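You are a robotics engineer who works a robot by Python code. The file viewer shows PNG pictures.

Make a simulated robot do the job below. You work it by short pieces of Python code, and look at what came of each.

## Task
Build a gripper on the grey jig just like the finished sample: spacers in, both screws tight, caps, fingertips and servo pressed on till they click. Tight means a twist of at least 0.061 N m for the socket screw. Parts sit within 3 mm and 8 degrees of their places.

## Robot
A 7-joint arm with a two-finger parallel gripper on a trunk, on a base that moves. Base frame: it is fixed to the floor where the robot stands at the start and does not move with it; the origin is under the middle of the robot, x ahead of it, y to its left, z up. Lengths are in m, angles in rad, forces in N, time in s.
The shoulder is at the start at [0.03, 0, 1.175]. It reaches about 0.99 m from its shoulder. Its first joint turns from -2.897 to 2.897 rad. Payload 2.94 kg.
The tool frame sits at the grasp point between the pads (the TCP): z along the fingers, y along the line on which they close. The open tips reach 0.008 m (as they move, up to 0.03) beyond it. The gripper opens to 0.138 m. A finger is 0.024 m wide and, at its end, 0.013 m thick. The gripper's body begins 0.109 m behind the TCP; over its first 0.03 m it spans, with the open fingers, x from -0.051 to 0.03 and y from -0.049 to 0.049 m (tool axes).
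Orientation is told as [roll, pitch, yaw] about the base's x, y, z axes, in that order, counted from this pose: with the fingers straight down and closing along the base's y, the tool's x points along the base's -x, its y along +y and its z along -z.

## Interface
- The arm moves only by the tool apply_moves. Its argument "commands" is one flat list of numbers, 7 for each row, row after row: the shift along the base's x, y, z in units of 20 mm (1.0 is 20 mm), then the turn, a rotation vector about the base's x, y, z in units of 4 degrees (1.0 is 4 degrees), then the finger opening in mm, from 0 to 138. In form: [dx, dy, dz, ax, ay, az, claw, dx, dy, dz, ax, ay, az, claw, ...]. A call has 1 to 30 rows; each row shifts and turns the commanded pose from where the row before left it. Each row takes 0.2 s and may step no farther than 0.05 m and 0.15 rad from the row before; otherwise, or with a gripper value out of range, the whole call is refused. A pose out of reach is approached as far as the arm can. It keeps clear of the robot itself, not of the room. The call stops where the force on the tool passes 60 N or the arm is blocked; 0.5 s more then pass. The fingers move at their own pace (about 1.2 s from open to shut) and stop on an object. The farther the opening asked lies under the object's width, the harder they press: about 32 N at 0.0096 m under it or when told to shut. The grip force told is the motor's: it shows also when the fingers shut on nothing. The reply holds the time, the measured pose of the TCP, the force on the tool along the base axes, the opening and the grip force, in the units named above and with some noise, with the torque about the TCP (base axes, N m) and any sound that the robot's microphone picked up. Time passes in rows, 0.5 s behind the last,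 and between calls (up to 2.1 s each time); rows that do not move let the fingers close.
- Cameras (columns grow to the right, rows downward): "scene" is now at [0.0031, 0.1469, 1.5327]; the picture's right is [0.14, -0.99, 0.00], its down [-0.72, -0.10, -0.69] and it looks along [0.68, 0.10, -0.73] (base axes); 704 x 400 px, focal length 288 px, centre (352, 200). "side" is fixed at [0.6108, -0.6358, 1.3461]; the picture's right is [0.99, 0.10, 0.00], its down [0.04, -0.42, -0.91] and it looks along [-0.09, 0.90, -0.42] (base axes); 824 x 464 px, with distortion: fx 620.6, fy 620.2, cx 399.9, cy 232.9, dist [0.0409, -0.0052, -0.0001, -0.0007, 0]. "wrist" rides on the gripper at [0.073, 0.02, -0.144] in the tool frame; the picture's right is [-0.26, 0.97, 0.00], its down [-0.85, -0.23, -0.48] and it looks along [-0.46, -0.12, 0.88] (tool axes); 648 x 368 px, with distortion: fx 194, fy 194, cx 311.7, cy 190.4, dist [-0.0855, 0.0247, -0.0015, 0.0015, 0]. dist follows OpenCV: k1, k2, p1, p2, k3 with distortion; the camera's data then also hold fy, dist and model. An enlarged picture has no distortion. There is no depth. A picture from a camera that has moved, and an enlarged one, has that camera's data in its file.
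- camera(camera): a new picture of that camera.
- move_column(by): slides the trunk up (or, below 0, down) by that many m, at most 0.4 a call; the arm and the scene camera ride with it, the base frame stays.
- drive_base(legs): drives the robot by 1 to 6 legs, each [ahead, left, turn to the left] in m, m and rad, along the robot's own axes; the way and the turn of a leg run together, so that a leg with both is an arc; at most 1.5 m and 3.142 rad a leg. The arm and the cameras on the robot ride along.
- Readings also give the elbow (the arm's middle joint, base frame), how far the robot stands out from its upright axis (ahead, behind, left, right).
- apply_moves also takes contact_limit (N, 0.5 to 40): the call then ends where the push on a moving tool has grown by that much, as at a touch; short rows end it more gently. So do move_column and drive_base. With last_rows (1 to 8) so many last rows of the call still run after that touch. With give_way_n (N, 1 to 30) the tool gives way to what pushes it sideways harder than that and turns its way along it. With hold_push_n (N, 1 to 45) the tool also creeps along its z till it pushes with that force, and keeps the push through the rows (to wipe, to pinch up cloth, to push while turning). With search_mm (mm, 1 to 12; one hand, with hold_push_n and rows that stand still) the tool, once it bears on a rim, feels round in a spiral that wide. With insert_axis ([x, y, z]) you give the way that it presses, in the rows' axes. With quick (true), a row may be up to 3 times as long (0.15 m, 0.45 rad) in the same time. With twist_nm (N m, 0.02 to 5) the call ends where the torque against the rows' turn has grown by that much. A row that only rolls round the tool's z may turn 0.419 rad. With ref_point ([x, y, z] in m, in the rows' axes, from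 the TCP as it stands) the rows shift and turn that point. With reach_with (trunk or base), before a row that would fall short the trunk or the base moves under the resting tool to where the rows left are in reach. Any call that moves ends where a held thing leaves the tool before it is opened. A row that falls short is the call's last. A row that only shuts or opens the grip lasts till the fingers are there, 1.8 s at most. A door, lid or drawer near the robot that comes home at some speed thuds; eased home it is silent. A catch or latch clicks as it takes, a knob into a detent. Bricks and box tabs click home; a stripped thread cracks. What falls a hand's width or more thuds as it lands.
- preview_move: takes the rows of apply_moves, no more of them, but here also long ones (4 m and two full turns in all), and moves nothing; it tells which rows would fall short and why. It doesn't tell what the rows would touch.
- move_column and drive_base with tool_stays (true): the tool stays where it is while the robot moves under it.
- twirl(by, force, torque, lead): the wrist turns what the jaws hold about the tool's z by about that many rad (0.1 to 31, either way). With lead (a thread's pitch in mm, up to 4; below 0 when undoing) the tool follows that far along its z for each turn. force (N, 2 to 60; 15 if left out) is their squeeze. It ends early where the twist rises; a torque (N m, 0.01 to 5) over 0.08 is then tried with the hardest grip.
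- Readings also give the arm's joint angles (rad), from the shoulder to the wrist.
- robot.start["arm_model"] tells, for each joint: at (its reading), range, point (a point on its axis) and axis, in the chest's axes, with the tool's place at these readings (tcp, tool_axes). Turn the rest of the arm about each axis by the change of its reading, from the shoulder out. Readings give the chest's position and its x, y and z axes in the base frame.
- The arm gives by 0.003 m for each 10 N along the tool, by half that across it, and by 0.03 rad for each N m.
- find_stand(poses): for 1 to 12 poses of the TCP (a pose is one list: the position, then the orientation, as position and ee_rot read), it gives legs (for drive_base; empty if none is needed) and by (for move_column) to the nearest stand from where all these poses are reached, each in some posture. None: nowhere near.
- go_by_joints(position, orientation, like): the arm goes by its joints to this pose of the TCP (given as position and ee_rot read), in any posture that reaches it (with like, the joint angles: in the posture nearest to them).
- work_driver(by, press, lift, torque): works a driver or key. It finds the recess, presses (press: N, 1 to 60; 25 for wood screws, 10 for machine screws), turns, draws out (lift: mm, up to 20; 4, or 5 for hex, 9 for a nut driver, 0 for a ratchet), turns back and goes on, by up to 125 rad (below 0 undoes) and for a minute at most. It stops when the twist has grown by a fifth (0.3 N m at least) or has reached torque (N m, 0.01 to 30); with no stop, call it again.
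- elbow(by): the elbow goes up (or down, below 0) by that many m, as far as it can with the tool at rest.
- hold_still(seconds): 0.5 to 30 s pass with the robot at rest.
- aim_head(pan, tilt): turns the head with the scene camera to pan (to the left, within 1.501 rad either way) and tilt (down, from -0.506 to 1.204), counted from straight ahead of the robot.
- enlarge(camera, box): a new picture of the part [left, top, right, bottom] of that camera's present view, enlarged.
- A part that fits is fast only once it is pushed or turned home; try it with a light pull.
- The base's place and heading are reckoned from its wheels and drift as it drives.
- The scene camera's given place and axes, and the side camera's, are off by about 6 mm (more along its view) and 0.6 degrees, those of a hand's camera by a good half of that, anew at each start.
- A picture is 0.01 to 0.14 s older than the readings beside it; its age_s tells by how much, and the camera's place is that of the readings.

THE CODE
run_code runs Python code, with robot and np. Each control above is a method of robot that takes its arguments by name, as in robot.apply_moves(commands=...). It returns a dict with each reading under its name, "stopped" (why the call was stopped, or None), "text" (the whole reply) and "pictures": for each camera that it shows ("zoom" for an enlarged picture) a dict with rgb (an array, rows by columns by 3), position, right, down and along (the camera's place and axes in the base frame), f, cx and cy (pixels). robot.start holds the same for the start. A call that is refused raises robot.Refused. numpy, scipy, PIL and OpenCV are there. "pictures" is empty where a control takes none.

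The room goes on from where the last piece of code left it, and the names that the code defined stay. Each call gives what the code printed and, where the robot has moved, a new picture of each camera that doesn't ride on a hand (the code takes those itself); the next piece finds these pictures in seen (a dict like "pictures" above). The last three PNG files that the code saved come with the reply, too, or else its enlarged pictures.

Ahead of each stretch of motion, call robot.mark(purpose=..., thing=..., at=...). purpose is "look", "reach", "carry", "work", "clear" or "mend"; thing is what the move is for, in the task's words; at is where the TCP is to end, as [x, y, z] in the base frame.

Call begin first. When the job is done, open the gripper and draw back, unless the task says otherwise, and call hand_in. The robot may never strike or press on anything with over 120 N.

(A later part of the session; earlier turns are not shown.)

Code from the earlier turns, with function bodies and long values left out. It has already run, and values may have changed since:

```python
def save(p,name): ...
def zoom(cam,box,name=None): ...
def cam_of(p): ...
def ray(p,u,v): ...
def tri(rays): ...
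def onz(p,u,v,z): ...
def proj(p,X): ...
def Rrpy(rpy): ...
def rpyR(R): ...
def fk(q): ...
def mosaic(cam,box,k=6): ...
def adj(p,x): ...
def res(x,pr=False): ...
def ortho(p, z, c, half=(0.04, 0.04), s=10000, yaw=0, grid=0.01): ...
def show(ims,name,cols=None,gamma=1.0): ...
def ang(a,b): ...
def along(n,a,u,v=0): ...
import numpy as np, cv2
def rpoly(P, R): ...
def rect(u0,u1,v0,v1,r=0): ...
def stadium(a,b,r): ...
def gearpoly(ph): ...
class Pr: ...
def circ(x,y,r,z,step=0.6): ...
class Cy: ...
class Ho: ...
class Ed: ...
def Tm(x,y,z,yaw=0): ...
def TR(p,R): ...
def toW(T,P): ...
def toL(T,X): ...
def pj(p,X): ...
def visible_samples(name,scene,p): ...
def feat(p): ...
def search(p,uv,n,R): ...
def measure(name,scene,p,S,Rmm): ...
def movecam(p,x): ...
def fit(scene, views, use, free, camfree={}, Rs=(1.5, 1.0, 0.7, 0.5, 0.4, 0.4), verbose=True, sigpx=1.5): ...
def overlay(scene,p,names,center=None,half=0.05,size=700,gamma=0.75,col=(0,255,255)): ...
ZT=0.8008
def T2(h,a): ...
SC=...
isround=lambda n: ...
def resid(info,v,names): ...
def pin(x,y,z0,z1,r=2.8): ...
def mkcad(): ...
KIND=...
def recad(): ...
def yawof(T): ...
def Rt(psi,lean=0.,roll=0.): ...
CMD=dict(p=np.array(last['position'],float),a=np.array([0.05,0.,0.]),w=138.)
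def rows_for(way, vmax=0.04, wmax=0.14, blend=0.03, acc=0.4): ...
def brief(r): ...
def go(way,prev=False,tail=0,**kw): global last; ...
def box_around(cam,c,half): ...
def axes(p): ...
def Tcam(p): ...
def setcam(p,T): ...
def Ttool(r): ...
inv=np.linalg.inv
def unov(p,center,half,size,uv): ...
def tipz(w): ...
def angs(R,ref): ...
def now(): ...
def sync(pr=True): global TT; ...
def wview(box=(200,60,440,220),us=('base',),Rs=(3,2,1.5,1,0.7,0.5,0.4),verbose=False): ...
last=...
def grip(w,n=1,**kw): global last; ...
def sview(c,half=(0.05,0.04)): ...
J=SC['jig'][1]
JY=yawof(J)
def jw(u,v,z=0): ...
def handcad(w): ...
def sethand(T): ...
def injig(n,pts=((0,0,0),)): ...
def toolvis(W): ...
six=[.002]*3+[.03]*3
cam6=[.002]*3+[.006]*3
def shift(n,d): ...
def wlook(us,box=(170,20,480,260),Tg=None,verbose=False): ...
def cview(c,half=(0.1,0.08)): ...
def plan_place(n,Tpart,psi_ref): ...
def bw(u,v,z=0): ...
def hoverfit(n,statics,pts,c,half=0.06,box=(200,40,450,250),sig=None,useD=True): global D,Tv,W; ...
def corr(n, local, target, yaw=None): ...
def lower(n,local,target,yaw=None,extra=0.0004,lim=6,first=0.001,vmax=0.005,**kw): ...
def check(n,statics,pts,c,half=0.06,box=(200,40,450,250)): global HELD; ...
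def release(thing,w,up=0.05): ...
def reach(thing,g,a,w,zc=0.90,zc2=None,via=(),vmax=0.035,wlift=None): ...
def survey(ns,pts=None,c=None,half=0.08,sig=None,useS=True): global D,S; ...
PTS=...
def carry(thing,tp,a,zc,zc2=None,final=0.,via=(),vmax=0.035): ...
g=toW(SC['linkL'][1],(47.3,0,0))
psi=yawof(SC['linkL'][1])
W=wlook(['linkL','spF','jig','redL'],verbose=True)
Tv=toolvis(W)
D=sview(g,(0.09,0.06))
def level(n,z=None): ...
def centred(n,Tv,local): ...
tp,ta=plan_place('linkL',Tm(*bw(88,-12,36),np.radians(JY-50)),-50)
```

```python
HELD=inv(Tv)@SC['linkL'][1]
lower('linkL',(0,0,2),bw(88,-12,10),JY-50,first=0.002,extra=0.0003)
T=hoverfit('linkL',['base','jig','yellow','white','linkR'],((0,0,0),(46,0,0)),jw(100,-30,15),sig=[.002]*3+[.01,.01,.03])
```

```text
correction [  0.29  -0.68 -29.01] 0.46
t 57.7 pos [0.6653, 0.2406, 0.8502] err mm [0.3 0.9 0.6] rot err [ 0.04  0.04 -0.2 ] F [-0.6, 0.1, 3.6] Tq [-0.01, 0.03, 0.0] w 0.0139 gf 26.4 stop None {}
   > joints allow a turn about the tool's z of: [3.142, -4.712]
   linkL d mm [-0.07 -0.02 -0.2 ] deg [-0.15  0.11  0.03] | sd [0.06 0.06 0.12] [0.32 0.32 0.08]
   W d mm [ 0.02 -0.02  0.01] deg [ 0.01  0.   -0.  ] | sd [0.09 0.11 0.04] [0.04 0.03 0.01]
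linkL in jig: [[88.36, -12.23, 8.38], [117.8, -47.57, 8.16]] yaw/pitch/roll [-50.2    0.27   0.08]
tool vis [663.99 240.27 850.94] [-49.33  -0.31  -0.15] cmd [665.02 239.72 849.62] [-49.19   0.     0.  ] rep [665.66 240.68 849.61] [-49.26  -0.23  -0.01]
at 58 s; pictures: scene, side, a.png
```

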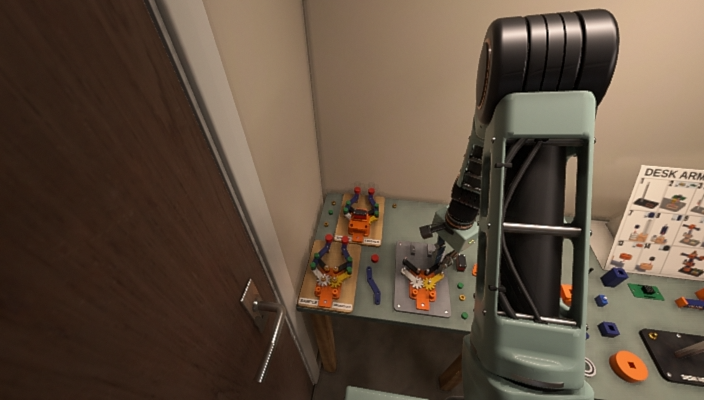

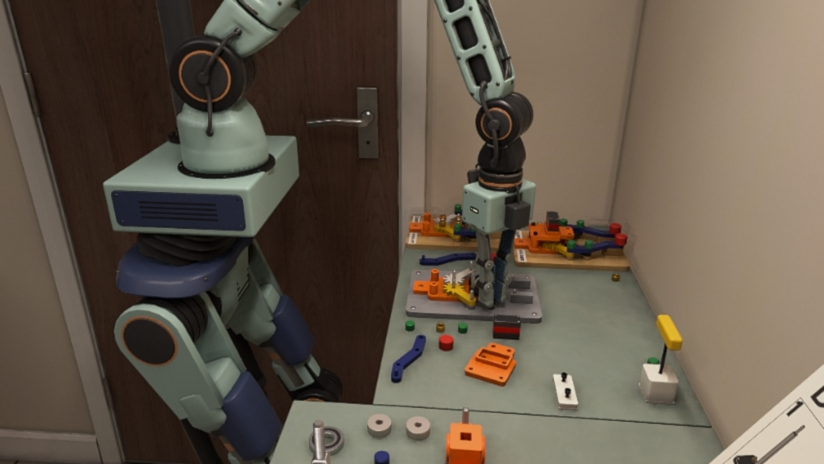

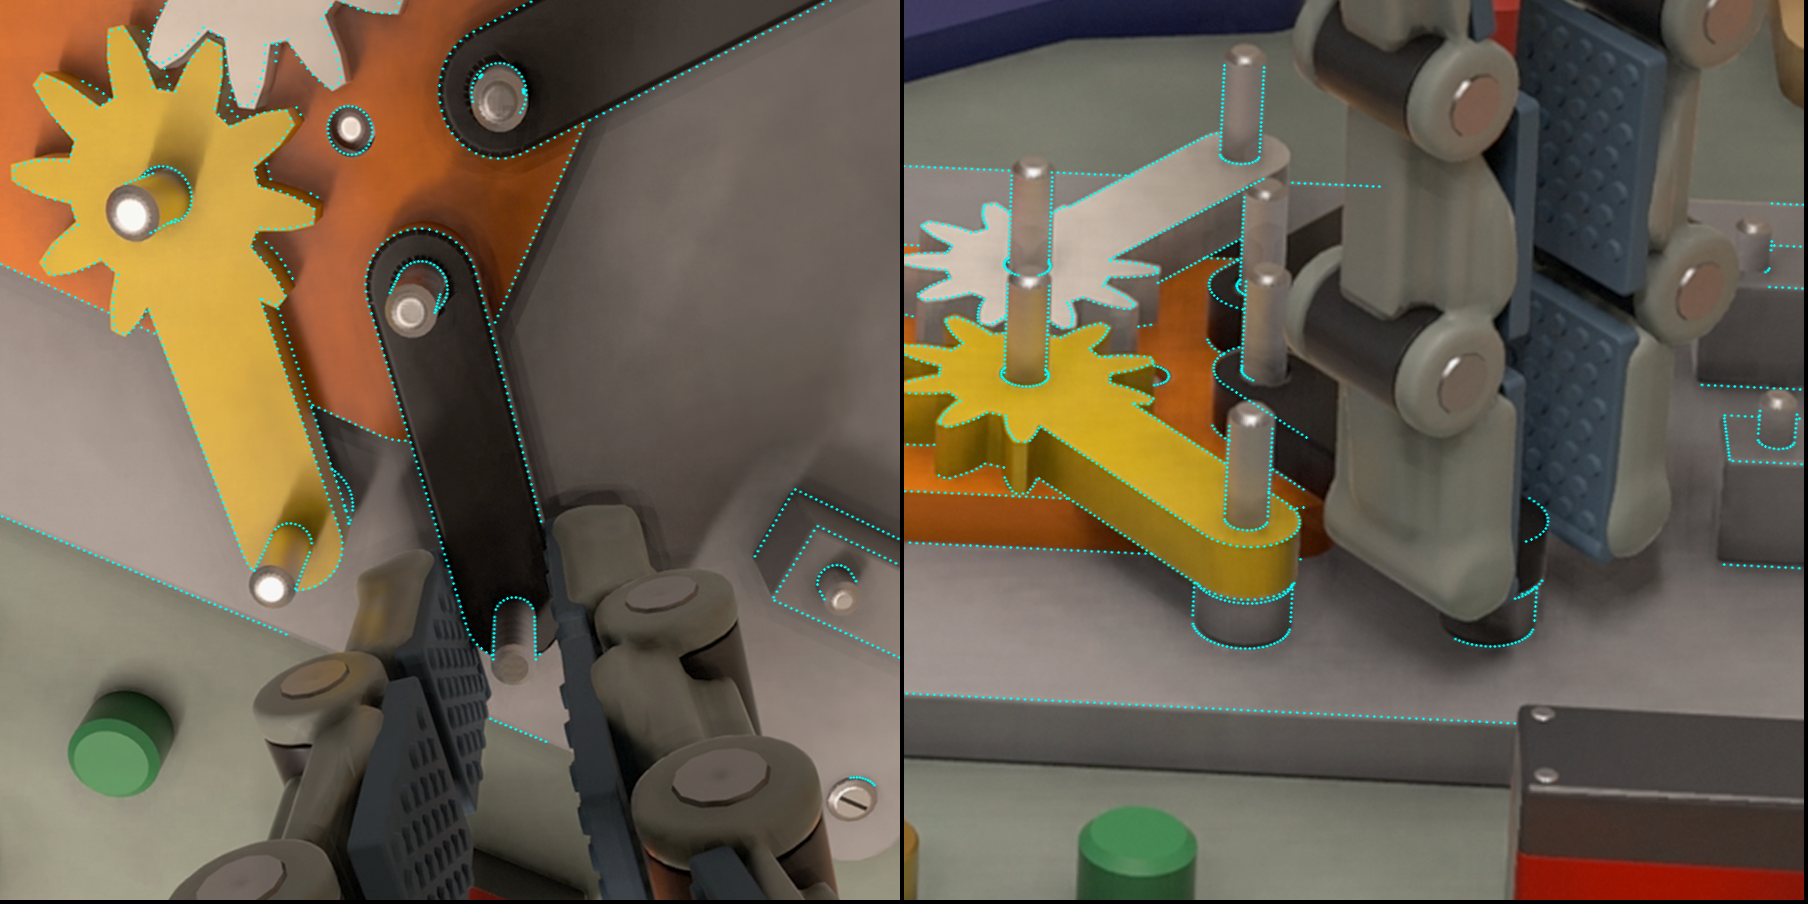

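```python
release('second black link',18.5);level('linkL',8)
CMD['p']+=np.array([-0.0006,0.0002,0.0004])
DG=np.degrees(np.arctan2(23.2,38.4))
g=toW(SC['fingerA'][1],(51.2,-15.1,0));psi=yawof(SC['fingerA'][1])-DG;g[2]=ZT+0.002+tipz(15)
reach('left blue finger',g,psi,26,zc=0.895,zc2=0.885)
W=wlook(['fingerA','redR','capN1','capN2','spN','jig'],verbose=True);Tv=toolvis(W)
D=sview(g,(0.09,0.06))
show([overlay(SC,W,['fingerA','redR','capN1','capN2','spN','jig'],g-[0,0,0.03],0.1,600),overlay(SC,D,['fingerA'],g-[0,0,0.01],0.06,600)],'a.png')
print(toL(SC['fingerA'][1],Tv[:3,3]))
survey(['base','yellow','white','linkR','linkL'],sig=[.001,.001,.0002,.003,.003,.03])
```

```text
t 58.6 pos [0.6653, 0.2412, 0.8489] err mm [ 0.3  1.5 -0.7] rot err [ 0.08 -0.01 -0.2 ] F [-0.7, 0.0, 0.4] Tq [0.0, -0.03, 0.0] w 0.0182 gf 0.1 stop None {'mean force': [-0.09, -0.17, 0.83]}
   > mean force: [-0.09, -0.17, 0.83]
   > joints allow a turn about the tool's z of: [3.142, -4.712]
t 61.7 pos [0.54, 0.1013, 0.8328] err mm [-1.   3.2  0.5] rot err [0.16 0.04 0.02] F [-0.2, 0.3, 0.7] Tq [0.0, -0.03, 0.01] w 0.0263 gf 0.1 stop None {'mean force': [0.1, -0.06, -0.47]}
   > mean force: [0.1, -0.06, -0.47]
   > joints allow a turn about the tool's z of: [2.618, -5.76]
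   W d mm [0.26 2.22 0.91] deg [-0.22  0.3  -0.05] | sd [0.33 0.19 0.11] [0.06 0.11 0.02]
tool vis [540.44  99.78 833.73] [-121.68    0.35   -0.14] cmd [540.97  98.06 832.34] [-121.78    0.      0.  ] rep [541.9  100.   831.73] [-121.8    -0.11   -0.19]
[ 49.4823 -15.6456  32.9322]
base in jig: [[0.23, -0.26, -0.0], [73.23, -0.23, -0.0]] yaw/pitch/roll [ 0.03 -0.    0.09]
yellow in jig: [[55.99, -15.51, 8.01], [85.54, -50.79, 31.97]] yaw/pitch/roll [-50.01   0.05   0.08]
white in jig: [[56.01, 14.97, 8.07], [85.53, 50.18, 32.17]] yaw/pitch/roll [50.03 -0.12 -0.  ]
linkR in jig: [[88.04, 11.69, 8.1], [117.44, 47.08, 32.07]] yaw/pitch/roll [50.25  0.04 -0.06]
linkL in jig: [[88.55, -12.34, 7.96], [117.97, -47.69, 31.98]] yaw/pitch/roll [-50.28  -0.02  -0.07]
at 62 s; pictures: scene, side, a.png, b.png
```

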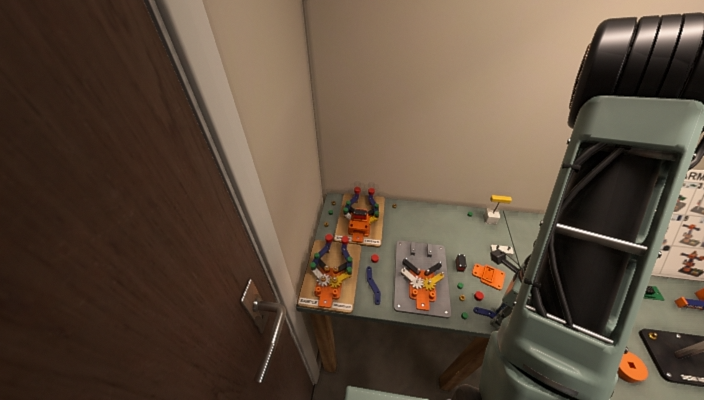

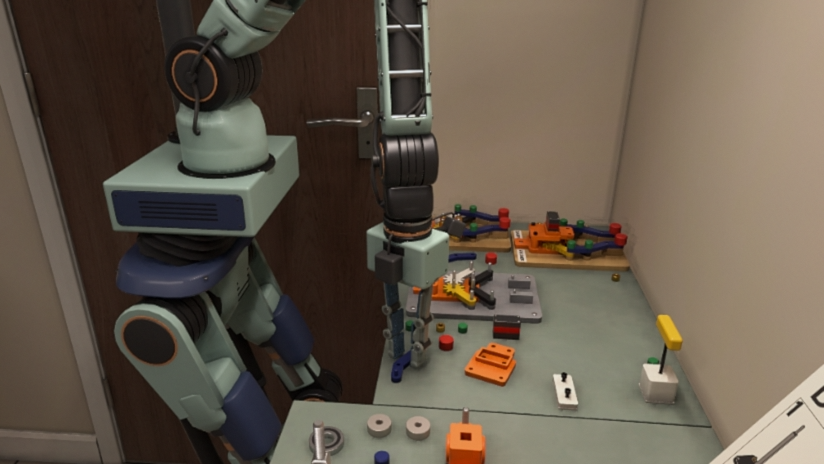

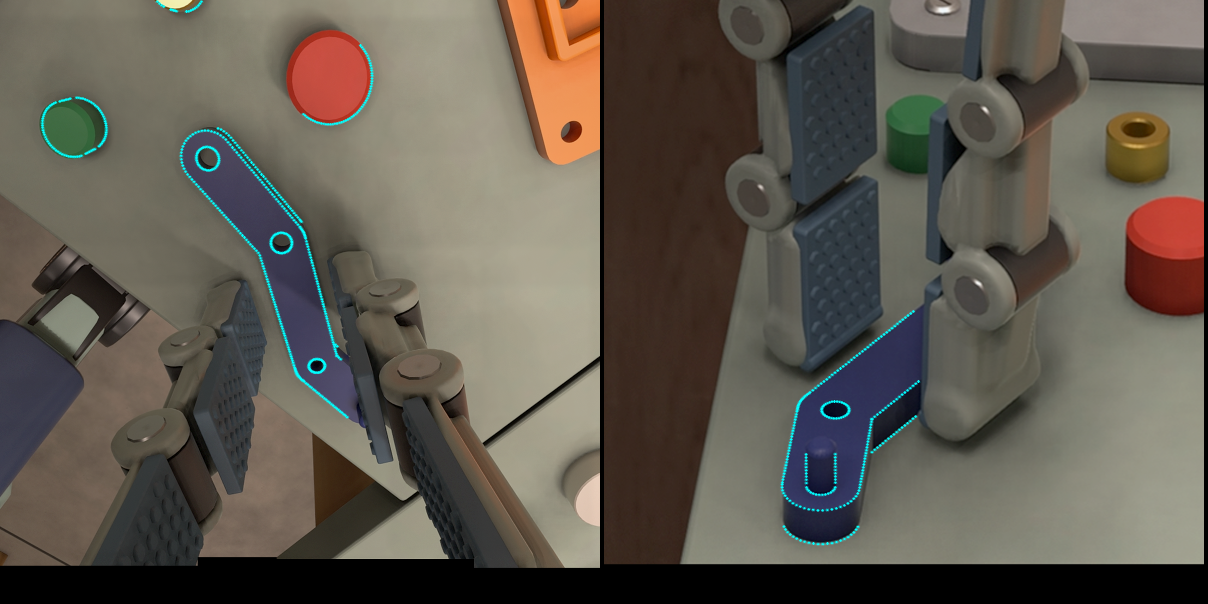

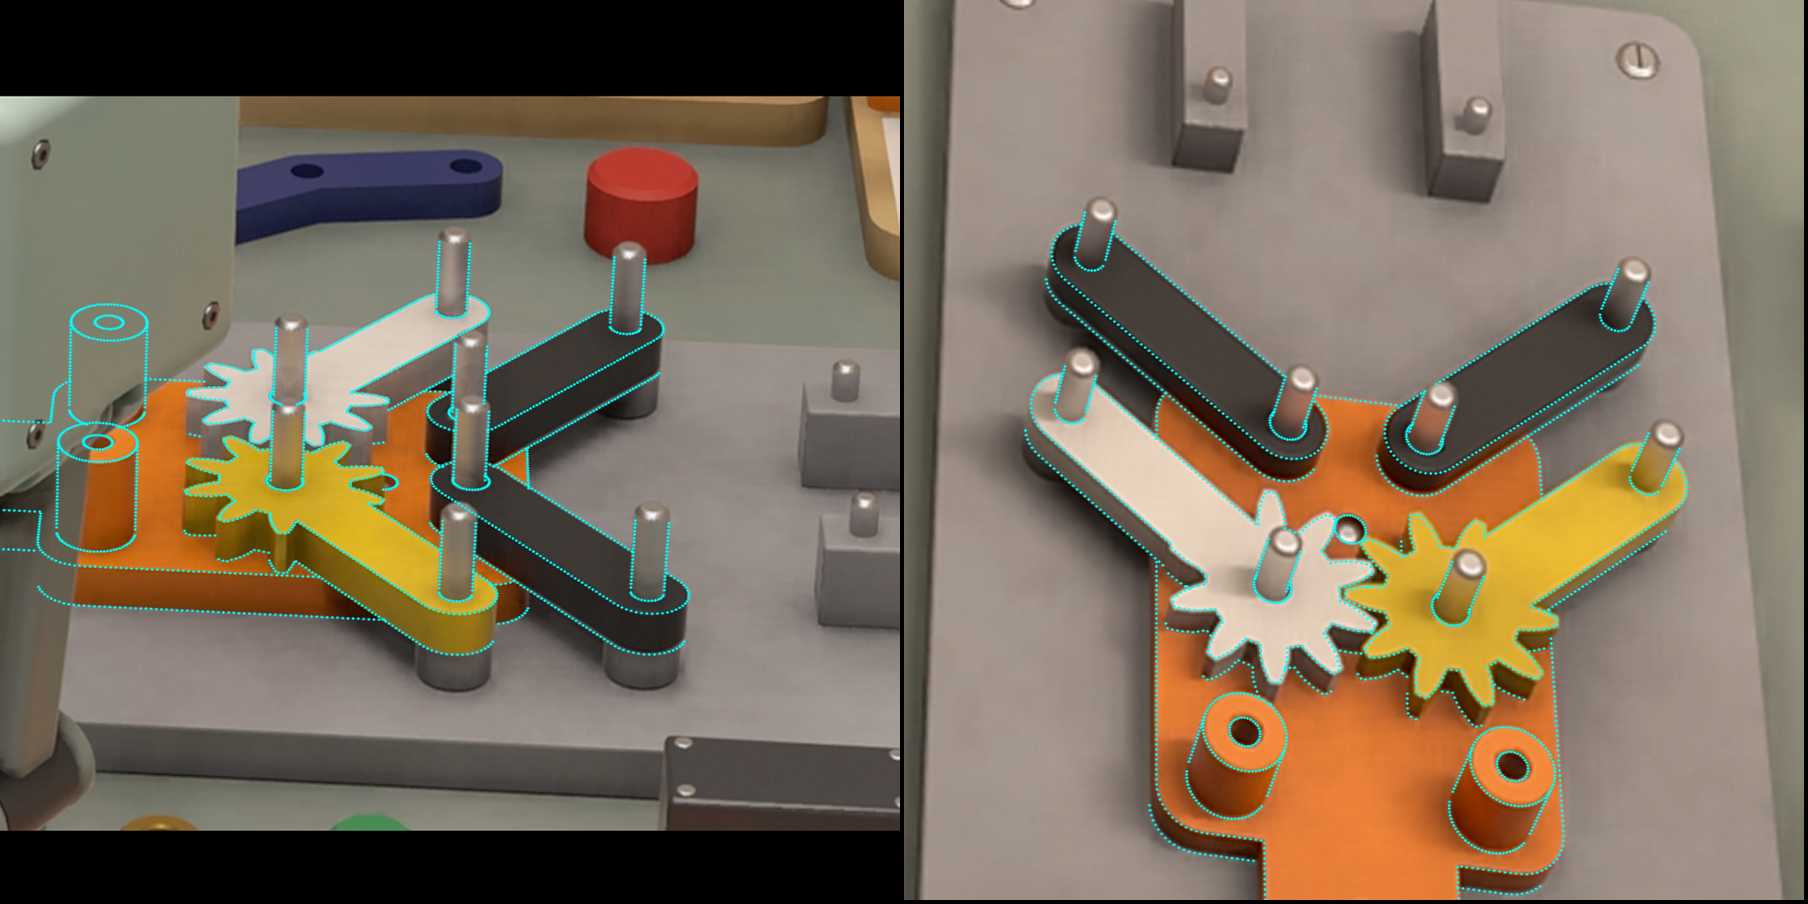

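```python
def gripdown(w,d):
    global last,Tv
    d=np.array(d,float)
    last=robot.apply_moves(commands=[*(d/0.02),0,0,0,float(CMD['w']-0.0)]+[0,0,0,0,0,0,float(w)]*2);CMD['w']=float(w);CMD['p']=CMD['p']+d;brief(last)
    Tv=Tv.copy();Tv[:3,3]+=d
gripdown(7,[0,0,-0.0012])
HELD=centred('fingerA',Tv,(51.2,-15.1,4))
tp,ta=plan_place('fingerA',Tm(*jw(85.55,50.45,36),np.radians(JY+0.15)),-30);print(tp,ta)
carry('left blue finger',tp,ta[0],0.90,final=0.02)
ST=['base','jig','yellow','white','linkR','linkL']
T=hoverfit('fingerA',ST,PTS['fingerL'],jw(120,40,30),half=0.07)
```

```text
t 63.0 pos [0.5421, 0.0999, 0.831] err mm [ 1.1  1.8 -0.1] rot err [-0.06 -0.1   0.02] F [-0.5, -1.2, 3.5] Tq [0.0, -0.02, 0.0] w 0.0153 gf 19.7 stop None {'mean force': [-0.35, 0.04, 2.76]}
   > mean force: [-0.35, 0.04, 2.76]
   > joints allow a turn about the tool's z of: [2.618, -5.76]
[0.6813 0.3247 0.8785] [-30.4899   0.346   -0.1394]
t 66.7 pos [0.682, 0.3262, 0.8793] err mm [0.7 1.5 0.8] rot err [ 0.07 -0.11  0.07] F [0.4, 0.3, -1.2] Tq [-0.01, 0.01, -0.01] w 0.0153 gf 19.0 stop None {'mean force': [0.27, -0.19, -0.51]}
   > mean force: [0.27, -0.19, -0.51]
   > joints allow a turn about the tool's z of: [3.316, -4.538]
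   fingerA d mm [ 0.13 -0.07 -0.09] deg [-0.55 -0.16  0.17] | sd [0.05 0.05 0.05] [0.23 0.09 0.04]
   W d mm [-0.6  -0.14  0.14] deg [ 0.04 -0.16  0.03] | sd [0.19 0.16 0.1 ] [0.05 0.05 0.02]
fingerA in jig: [[84.82, 51.4, 36.73], [116.84, 48.13, 36.79], [155.41, 25.21, 36.94]] yaw/pitch/roll [ 0.42 -0.06 -0.27]
tool vis [680.28 325.65 879.44] [-30.37   0.24   0.17] cmd [681.26 324.71 878.53] [-30.49   0.     0.  ] rep [681.5  325.74 878.7 ] [-30.41   0.     0.01]
at 67 s; pictures: scene, side, a.png
```

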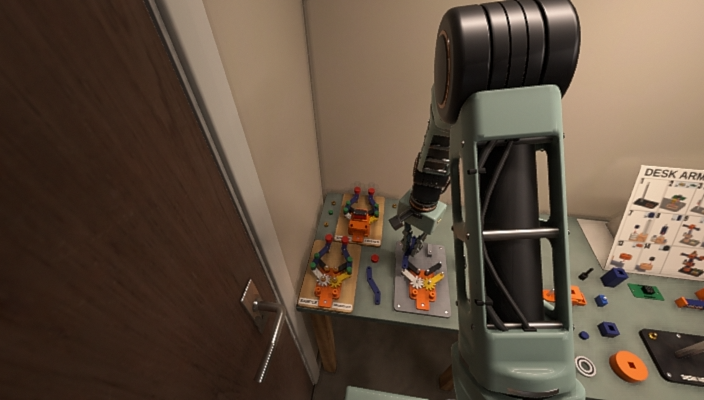

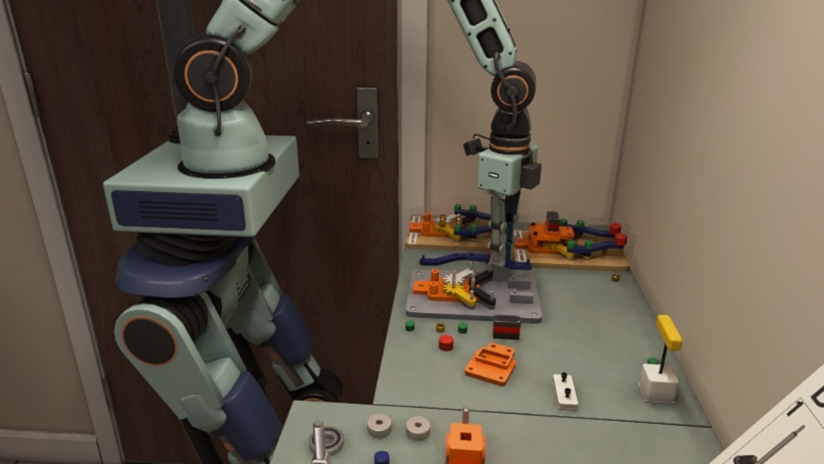

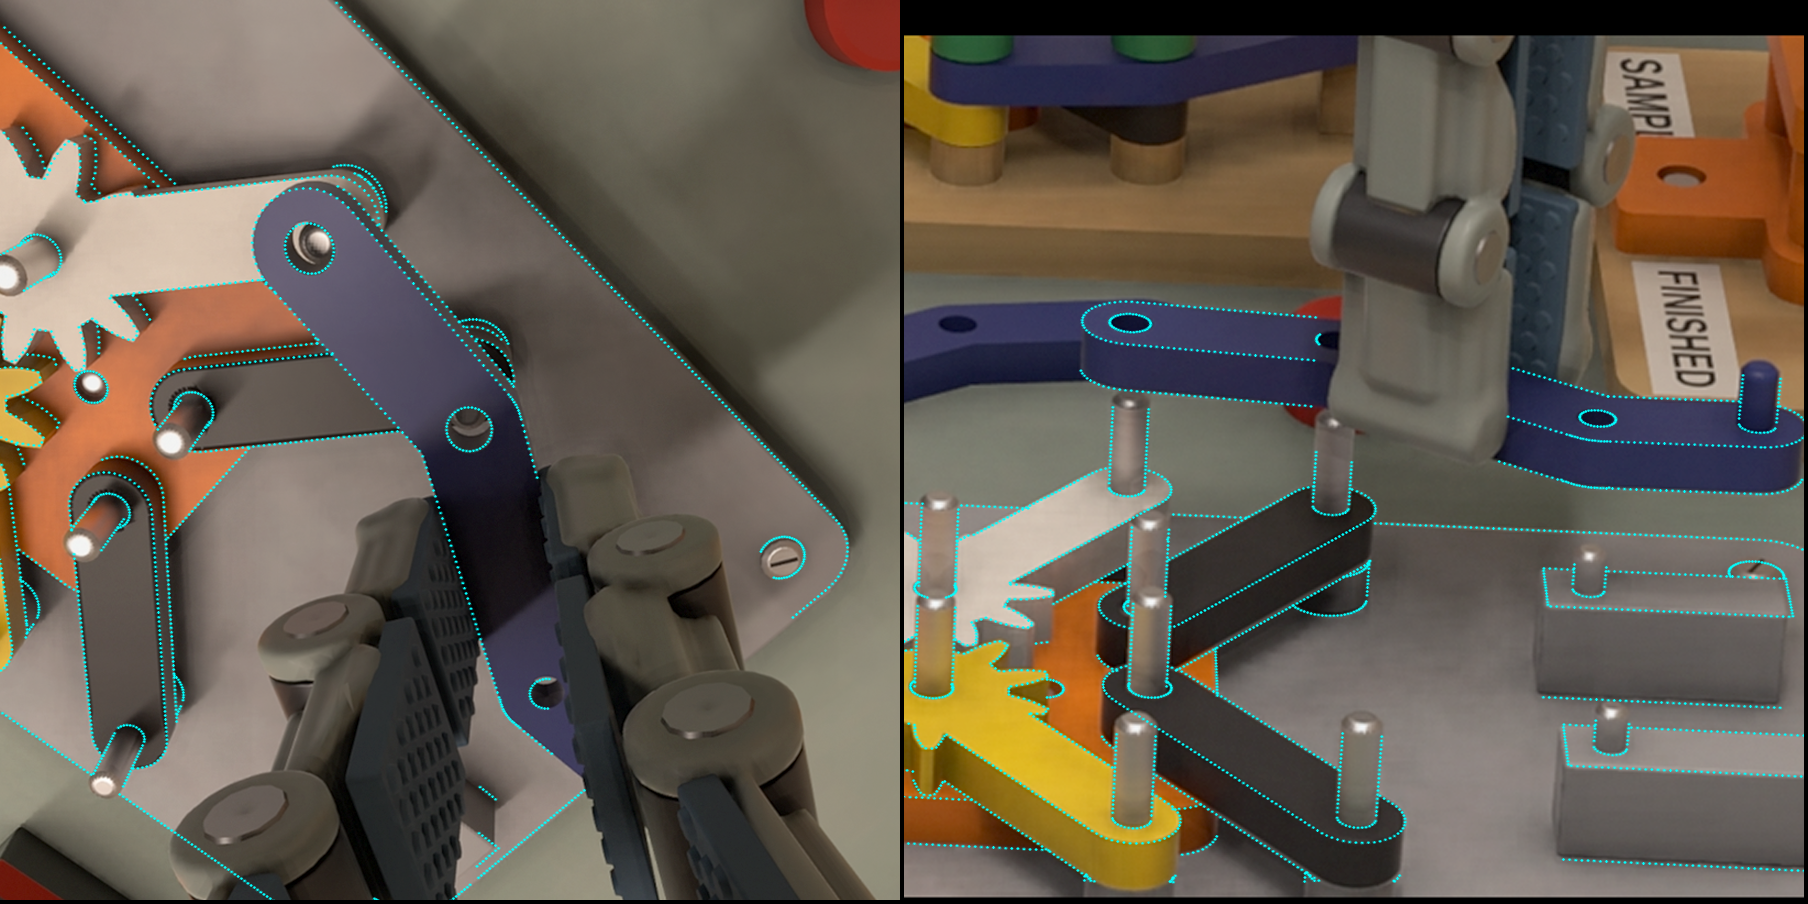

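```python
pl=[.0005,.0005,0,0,0,.01]
def refit(n,movers,statics=('jig',),sig=None):
    global Tv
    for m in movers: level(m,ZL[KIND[m]] if KIND[m] in ZL else None)
    al=[n]+list(movers)
    fr={m:(pl if not isround(m) else [.0005,.0005,0,0,0,0]) for m in movers};fr[n]=six if sig is None else sig
    fit(SC,{'W':W,'D':D},{'W':al+list(statics),'D':al},fr,{'W':cam6},Rs=(1,0.8,0.7,0.5,0.4,0.4),verbose=False)
    for m in al: injig(m,PTS[KIND[m]])
    Tv=toolvis(W)
ZL={'base':0,'link':8,'yellow':8,'white':8,'fingerL':16,'fingerR':16,'spacer':16,'bridge':26}
refit('fingerA',['base','white','linkR','linkL','yellow'])
show([overlay(SC,W,['fingerA']+ST,jw(120,40,30),0.07,900)],'a.png')
```

```text
fingerA in jig: [[84.63, 51.57, 36.66], [116.65, 48.33, 36.69], [155.24, 25.44, 36.83]] yaw/pitch/roll [ 0.47 -0.02 -0.31]
base in jig: [[0.11, -0.21, 0.0], [73.11, -0.24, 0.0]] yaw/pitch/roll [-0.03  0.    0.  ]
white in jig: [[55.86, 14.97, 8.0], [85.36, 50.27, 32.0]] yaw/pitch/roll [50.12  0.    0.  ]
linkR in jig: [[87.65, 11.89, 8.0], [117.23, 47.13, 32.0]] yaw/pitch/roll [49.99  0.    0.  ]
linkL in jig: [[88.41, -12.06, 8.0], [117.79, -47.46, 32.0]] yaw/pitch/roll [-50.3   0.    0. ]
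yellow in jig: [[55.89, -15.43, 8.0], [85.39, -50.73, 32.0]] yaw/pitch/roll [-50.12   0.     0.  ]
tool vis [680.09 325.87 879.08] [-30.32   0.32   0.02] cmd [681.26 324.71 878.53] [-30.49   0.     0.  ] rep [681.5  325.74 878.7 ] [-30.41   0.     0.01]
at 67 s; pictures: a.png
```

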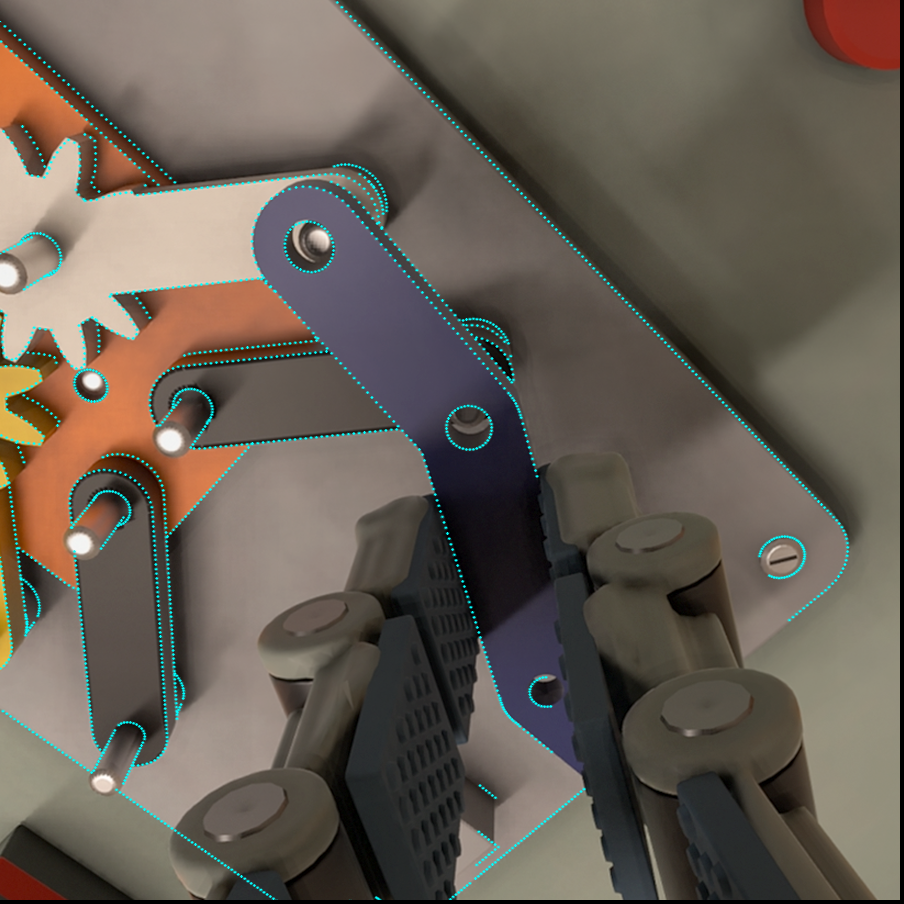

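```python
HELD=inv(Tv)@SC['fingerA'][1]
lower('fingerA',(32,-3.5,0),jw(117.47,47.08,16),JY+0.15,first=0.002,extra=0.0002,vmax=0.004)
T=hoverfit('fingerA',ST,PTS['fingerL'],jw(120,40,20),half=0.07)
```

```text
correction [  0.77  -1.34 -20.69] -0.32
t 68.7 pos [0.6821, 0.3241, 0.8576] err mm [ 0.1  0.7 -0. ] rot err [ 0.06 -0.24 -0.13] F [0.1, -0.2, 1.4] Tq [0.04, -0.01, -0.03] w 0.0153 gf 19.4 stop None {}
   > joints allow a turn about the tool's z of: [3.316, -4.538]
   fingerA d mm [-0.19  0.   -0.05] deg [-0.06 -0.11  0.07] | sd [0.04 0.05 0.06] [0.22 0.09 0.04]
   W d mm [-0.18  0.04 -0.03] deg [-0.01 -0.04  0.02] | sd [0.14 0.13 0.09] [0.04 0.04 0.02]
fingerA in jig: [[85.2, 50.41, 16.19], [117.2, 46.89, 16.22], [155.58, 23.67, 16.35]] yaw/pitch/roll [-0.03 -0.02 -0.3 ]
tool vis [680.73 324.2  858.57] [-30.87   0.23   0.03] cmd [682.02 323.37 857.64] [-30.81   0.     0.  ] rep [682.9  324.22 858.62] [-30.92   0.11   0.05]
at 69 s; pictures: scene, side, a.png
```

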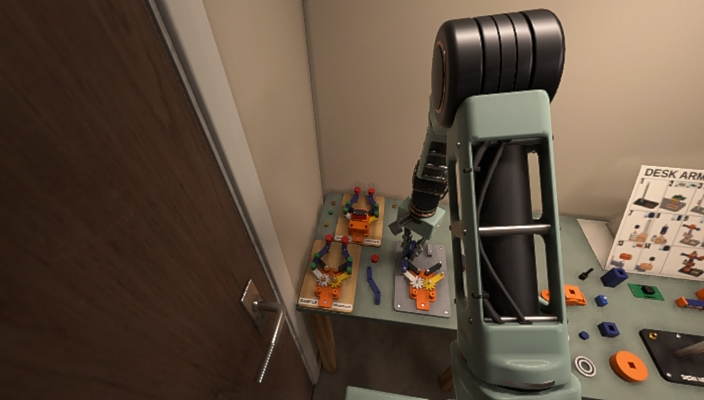

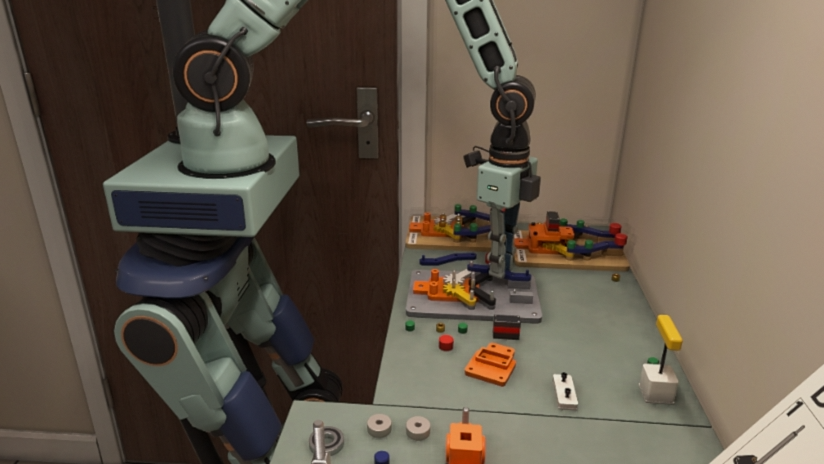

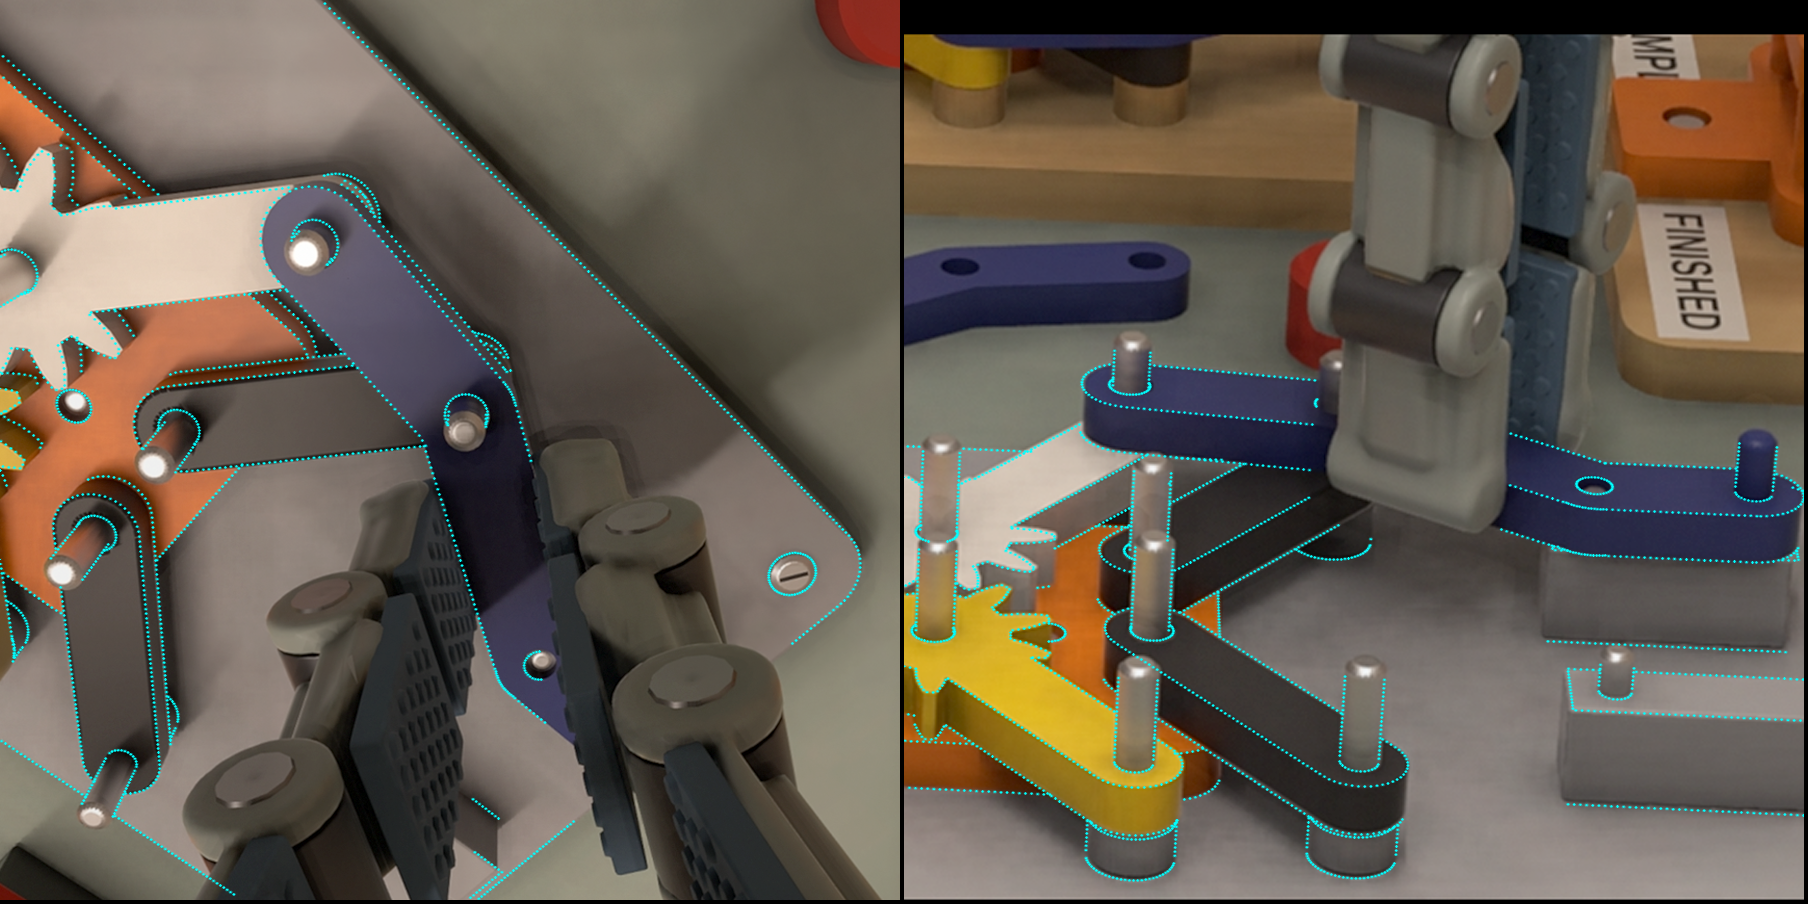

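```python
g=toW(SC['fingerB'][1],(51.2,15.1,0));psi=yawof(SC['fingerB'][1])+DG;g[2]=ZT+0.0015+tipz(15);print(g,psi)
p0=CMD['p'].copy()
go([([p0[0],p0[1],0.90],),([g[0],g[1],0.89],psi,26),(g,)],prev=True)
print(last['joint angles'])
```

```text
[0.5846 0.4164 0.8318] -145.617447203342
18 rows every row is in reach
[-0.255, 0.716, -0.188, 1.969, 0.269, 0.48, 0.412]
at 69 s; pictures: scene, side
```

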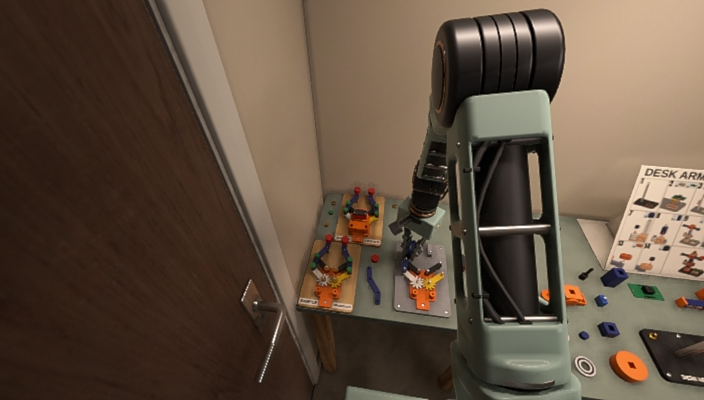

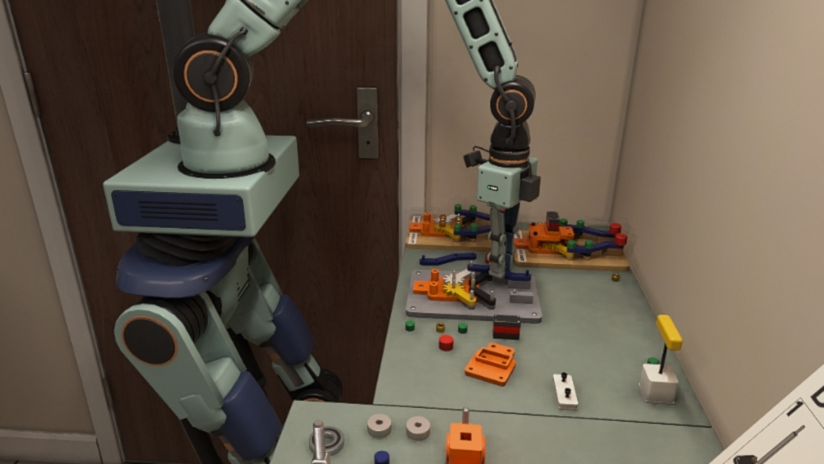

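```python
release('left blue finger',21);level('fingerA',16)
CMD['p']+=np.array([-0.0008,0.0007,0.0004]);g[2]=ZT+0.0019+tipz(15)
reach('right blue finger',g,psi,26,zc=0.905,zc2=0.895)
W=wlook(['fingerB','redL','jig','fingerA','white'],verbose=True);Tv=toolvis(W)
D=sview(g,(0.09,0.06))
show([overlay(SC,W,['fingerB','redL','jig','fingerA','white'],g-[0,0,0.03],0.1,600),overlay(SC,D,['fingerB'],g-[0,0,0.01],0.06,600)],'a.png')
print(toL(SC['fingerB'][1],Tv[:3,3]))
survey(['base','yellow','white','linkR','linkL','fingerA'],sig=[.001,.001,.0002,.003,.003,.03],useS=False,c=jw(95,0,15),half=0.1)
```

```text
t 69.3 pos [0.682, 0.3241, 0.8575] err mm [-0.   0.7 -0.1] rot err [ 0.12 -0.14 -0.13] F [0.1, -0.1, 0.1] Tq [-0.01, 0.0, 0.0] w 0.0212 gf 0.0 stop None {'mean force': [0.1, 0.17, 0.41]}
   > mean force: [0.1, 0.17, 0.41]
   > joints allow a turn about the tool's z of: [3.316, -4.538]
t 73.6 pos [0.586, 0.4178, 0.8316] err mm [ 1.4  1.4 -0.6] rot err [-0.11 -0.14 -0.14] F [0.3, 0.6, -0.2] Tq [0.02, 0.01, 0.02] w 0.0255 gf 0.0 stop None {'mean force': [0.25, 0.17, -0.51]}
   > mean force: [0.25, 0.17, -0.51]
   > joints allow a turn about the tool's z of: [1.222, -6.283]
   W d mm [ 1.21  1.22 -0.32] deg [ 0.1   0.03 -0.28] | sd [0.11 0.08 0.05] [0.03 0.03 0.02]
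tool vis [585.59 418.18 831.91] [-145.75   -0.03   -0.09] cmd [584.58 416.38 832.24] [-145.62    0.      0.  ] rep [586.21 418.01 831.53] [-145.82   -0.08    0.2 ]
[50.0831 13.3576 31.1098]
base in jig: [[0.18, -0.45, -0.06], [73.18, -0.53, 0.08]] yaw/pitch/roll [-0.06 -0.1  -0.03]
yellow in jig: [[55.9, -15.6, 8.02], [85.5, -50.84, 31.98]] yaw/pitch/roll [-49.95   0.05   0.04]
white in jig: [[55.89, 15.03, 8.03], [85.18, 50.47, 32.05]] yaw/pitch/roll [50.45 -0.03  0.05]
linkR in jig: [[88.02, 11.78, 7.98], [117.3, 47.25, 31.99]] yaw/pitch/roll [50.43 -0.01 -0.07]
linkL in jig: [[88.34, -12.54, 7.95], [117.98, -47.7, 31.98]] yaw/pitch/roll [-49.91  -0.04  -0.08]
fingerA in jig: [[85.49, 50.83, 15.89], [117.45, 47.04, 16.04], [155.64, 23.49, 16.28]] yaw/pitch/roll [-0.52 -0.26 -0.17]
at 74 s; pictures: scene, side, a.png, b.png
```

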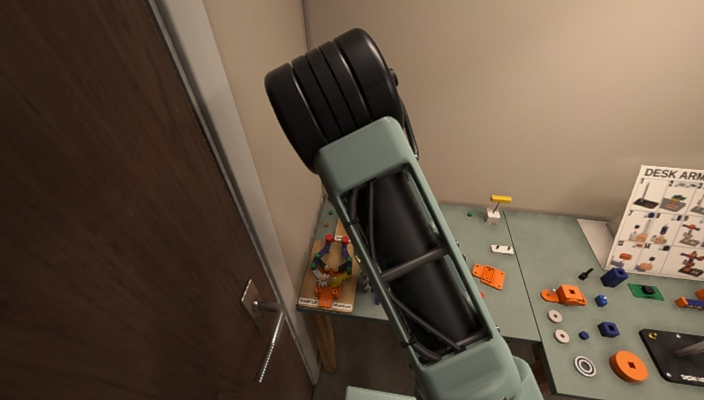

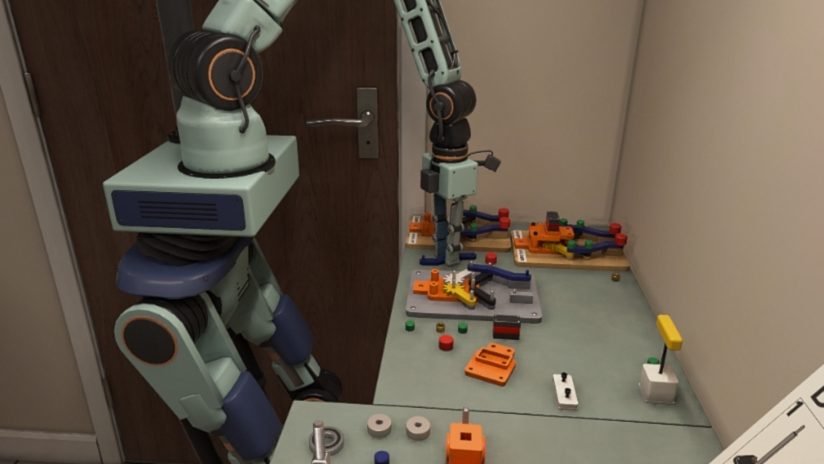

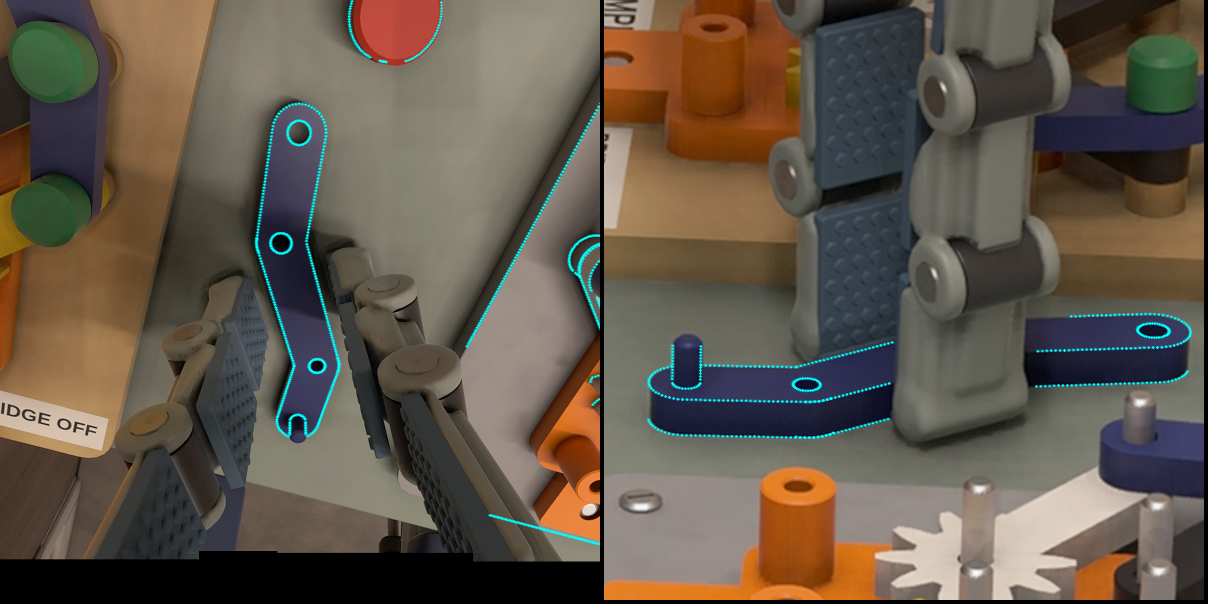

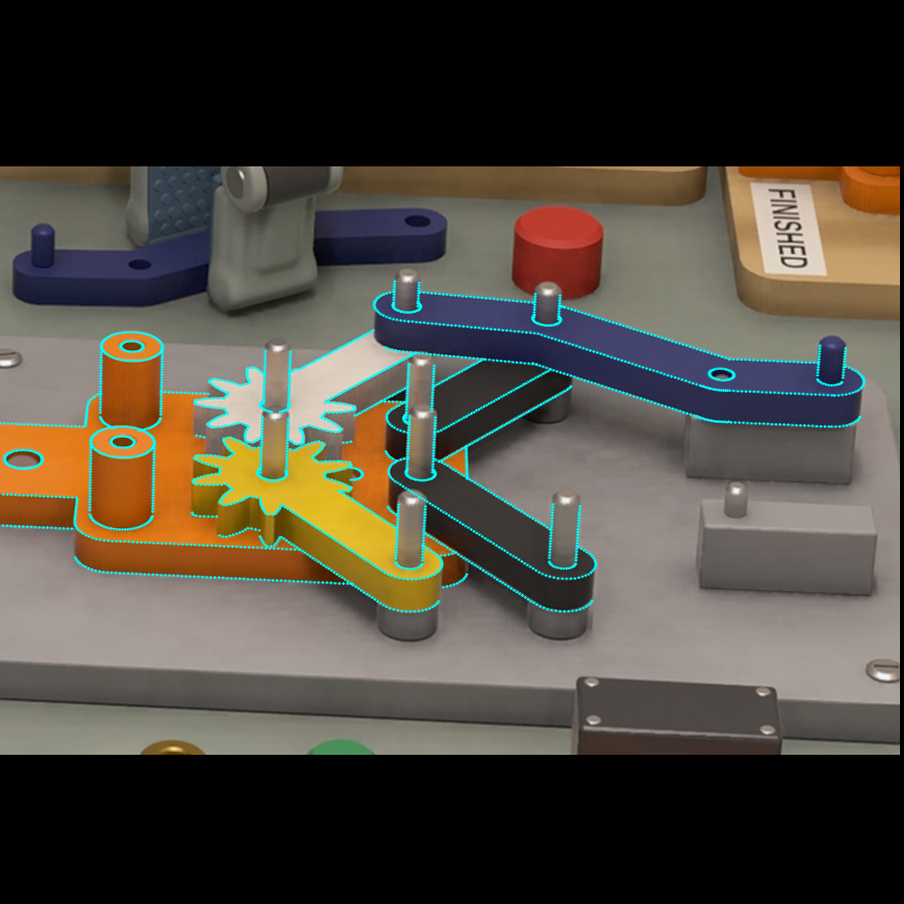

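```python
grip(7,2)
HELD=centred('fingerB',Tv,(51.2,15.1,4))
tp,ta=plan_place('fingerB',Tm(*jw(85.65,-50.85,36.3),np.radians(JY)),30);print(tp,ta)
carry('right blue finger',tp,ta[0],0.905,final=0.02)
ST=['base','jig','yellow','white','linkR','linkL','fingerA']
T=hoverfit('fingerB',ST,PTS['fingerR'],jw(120,-40,30),half=0.07)
refit('fingerB',['base','white','linkR','linkL','yellow'])
```

```text
t 74.6 pos [0.5861, 0.4177, 0.8316] err mm [ 1.5  1.3 -0.6] rot err [-0.05 -0.24 -0.14] F [-0.3, -0.2, -0.2] Tq [-0.01, -0.03, 0.01] w 0.0148 gf 22.2 stop None {'mean force': [0.02, 0.06, 0.07]}
   > mean force: [0.02, 0.06, 0.07]
   > joints allow a turn about the tool's z of: [1.222, -6.283]
[0.6812 0.2519 0.8782] [31.4065 -0.0307 -0.0948]
t 80.7 pos [0.685, 0.2537, 0.8784] err mm [3.8 1.8 0.2] rot err [0.07 0.11 0.05] F [-0.5, -0.5, -0.1] Tq [-0.01, 0.0, 0.0] w 0.0148 gf 22.5 stop None {'mean force': [-0.2, -0.1, -0.21]}
   > mean force: [-0.2, -0.1, -0.21]
   > joints allow a turn about the tool's z of: [4.538, -3.316]
   fingerB d mm [-0.15  0.56  0.16] deg [ 0.17  0.35 -0.23] | sd [0.04 0.05 0.05] [0.25 0.09 0.04]
   W d mm [-0.09  0.08  0.01] deg [-0.02 -0.03  0.  ] | sd [0.14 0.14 0.07] [0.04 0.04 0.01]
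fingerB in jig: [[87.42, -49.12, 36.99], [119.42, -45.7, 36.95], [157.88, -22.6, 36.95]] yaw/pitch/roll [-0.14  0.1   0.18]
tool vis [682.92 253.16 878.99] [31.5   0.2  -0.26] cmd [681.2  251.89 878.21] [31.41  0.    0.  ] rep [684.28 253.85 879.51] [31.44 -0.06  0.04]
fingerB in jig: [[87.44, -48.93, 36.89], [119.45, -45.53, 36.86], [157.92, -22.45, 36.89]] yaw/pitch/roll [-0.17  0.09  0.22]
base in jig: [[0.13, -0.32, 0.0], [73.13, -0.24, 0.0]] yaw/pitch/roll [0.06 0.   0.  ]
white in jig: [[55.84, 15.11, 8.0], [85.12, 50.59, 32.0]] yaw/pitch/roll [50.47  0.    0.  ]
linkR in jig: [[87.73, 11.54, 8.0], [117.15, 46.91, 32.0]] yaw/pitch/roll [50.24  0.    0.  ]
linkL in jig: [[88.34, -12.28, 8.0], [117.83, -47.59, 32.0]] yaw/pitch/roll [-50.14   0.     0.  ]
yellow in jig: [[55.9, -15.52, 8.0], [85.42, -50.8, 32.0]] yaw/pitch/roll [-50.08   0.     0.  ]
tool vis [682.95 253.38 879.04] [31.47  0.04 -0.35] cmd [681.2  251.89 878.21] [31.41  0.    0.  ] rep [684.28 253.85 879.51] [31.44 -0.06  0.04]
at 81 s; pictures: scene, side, a.png
```

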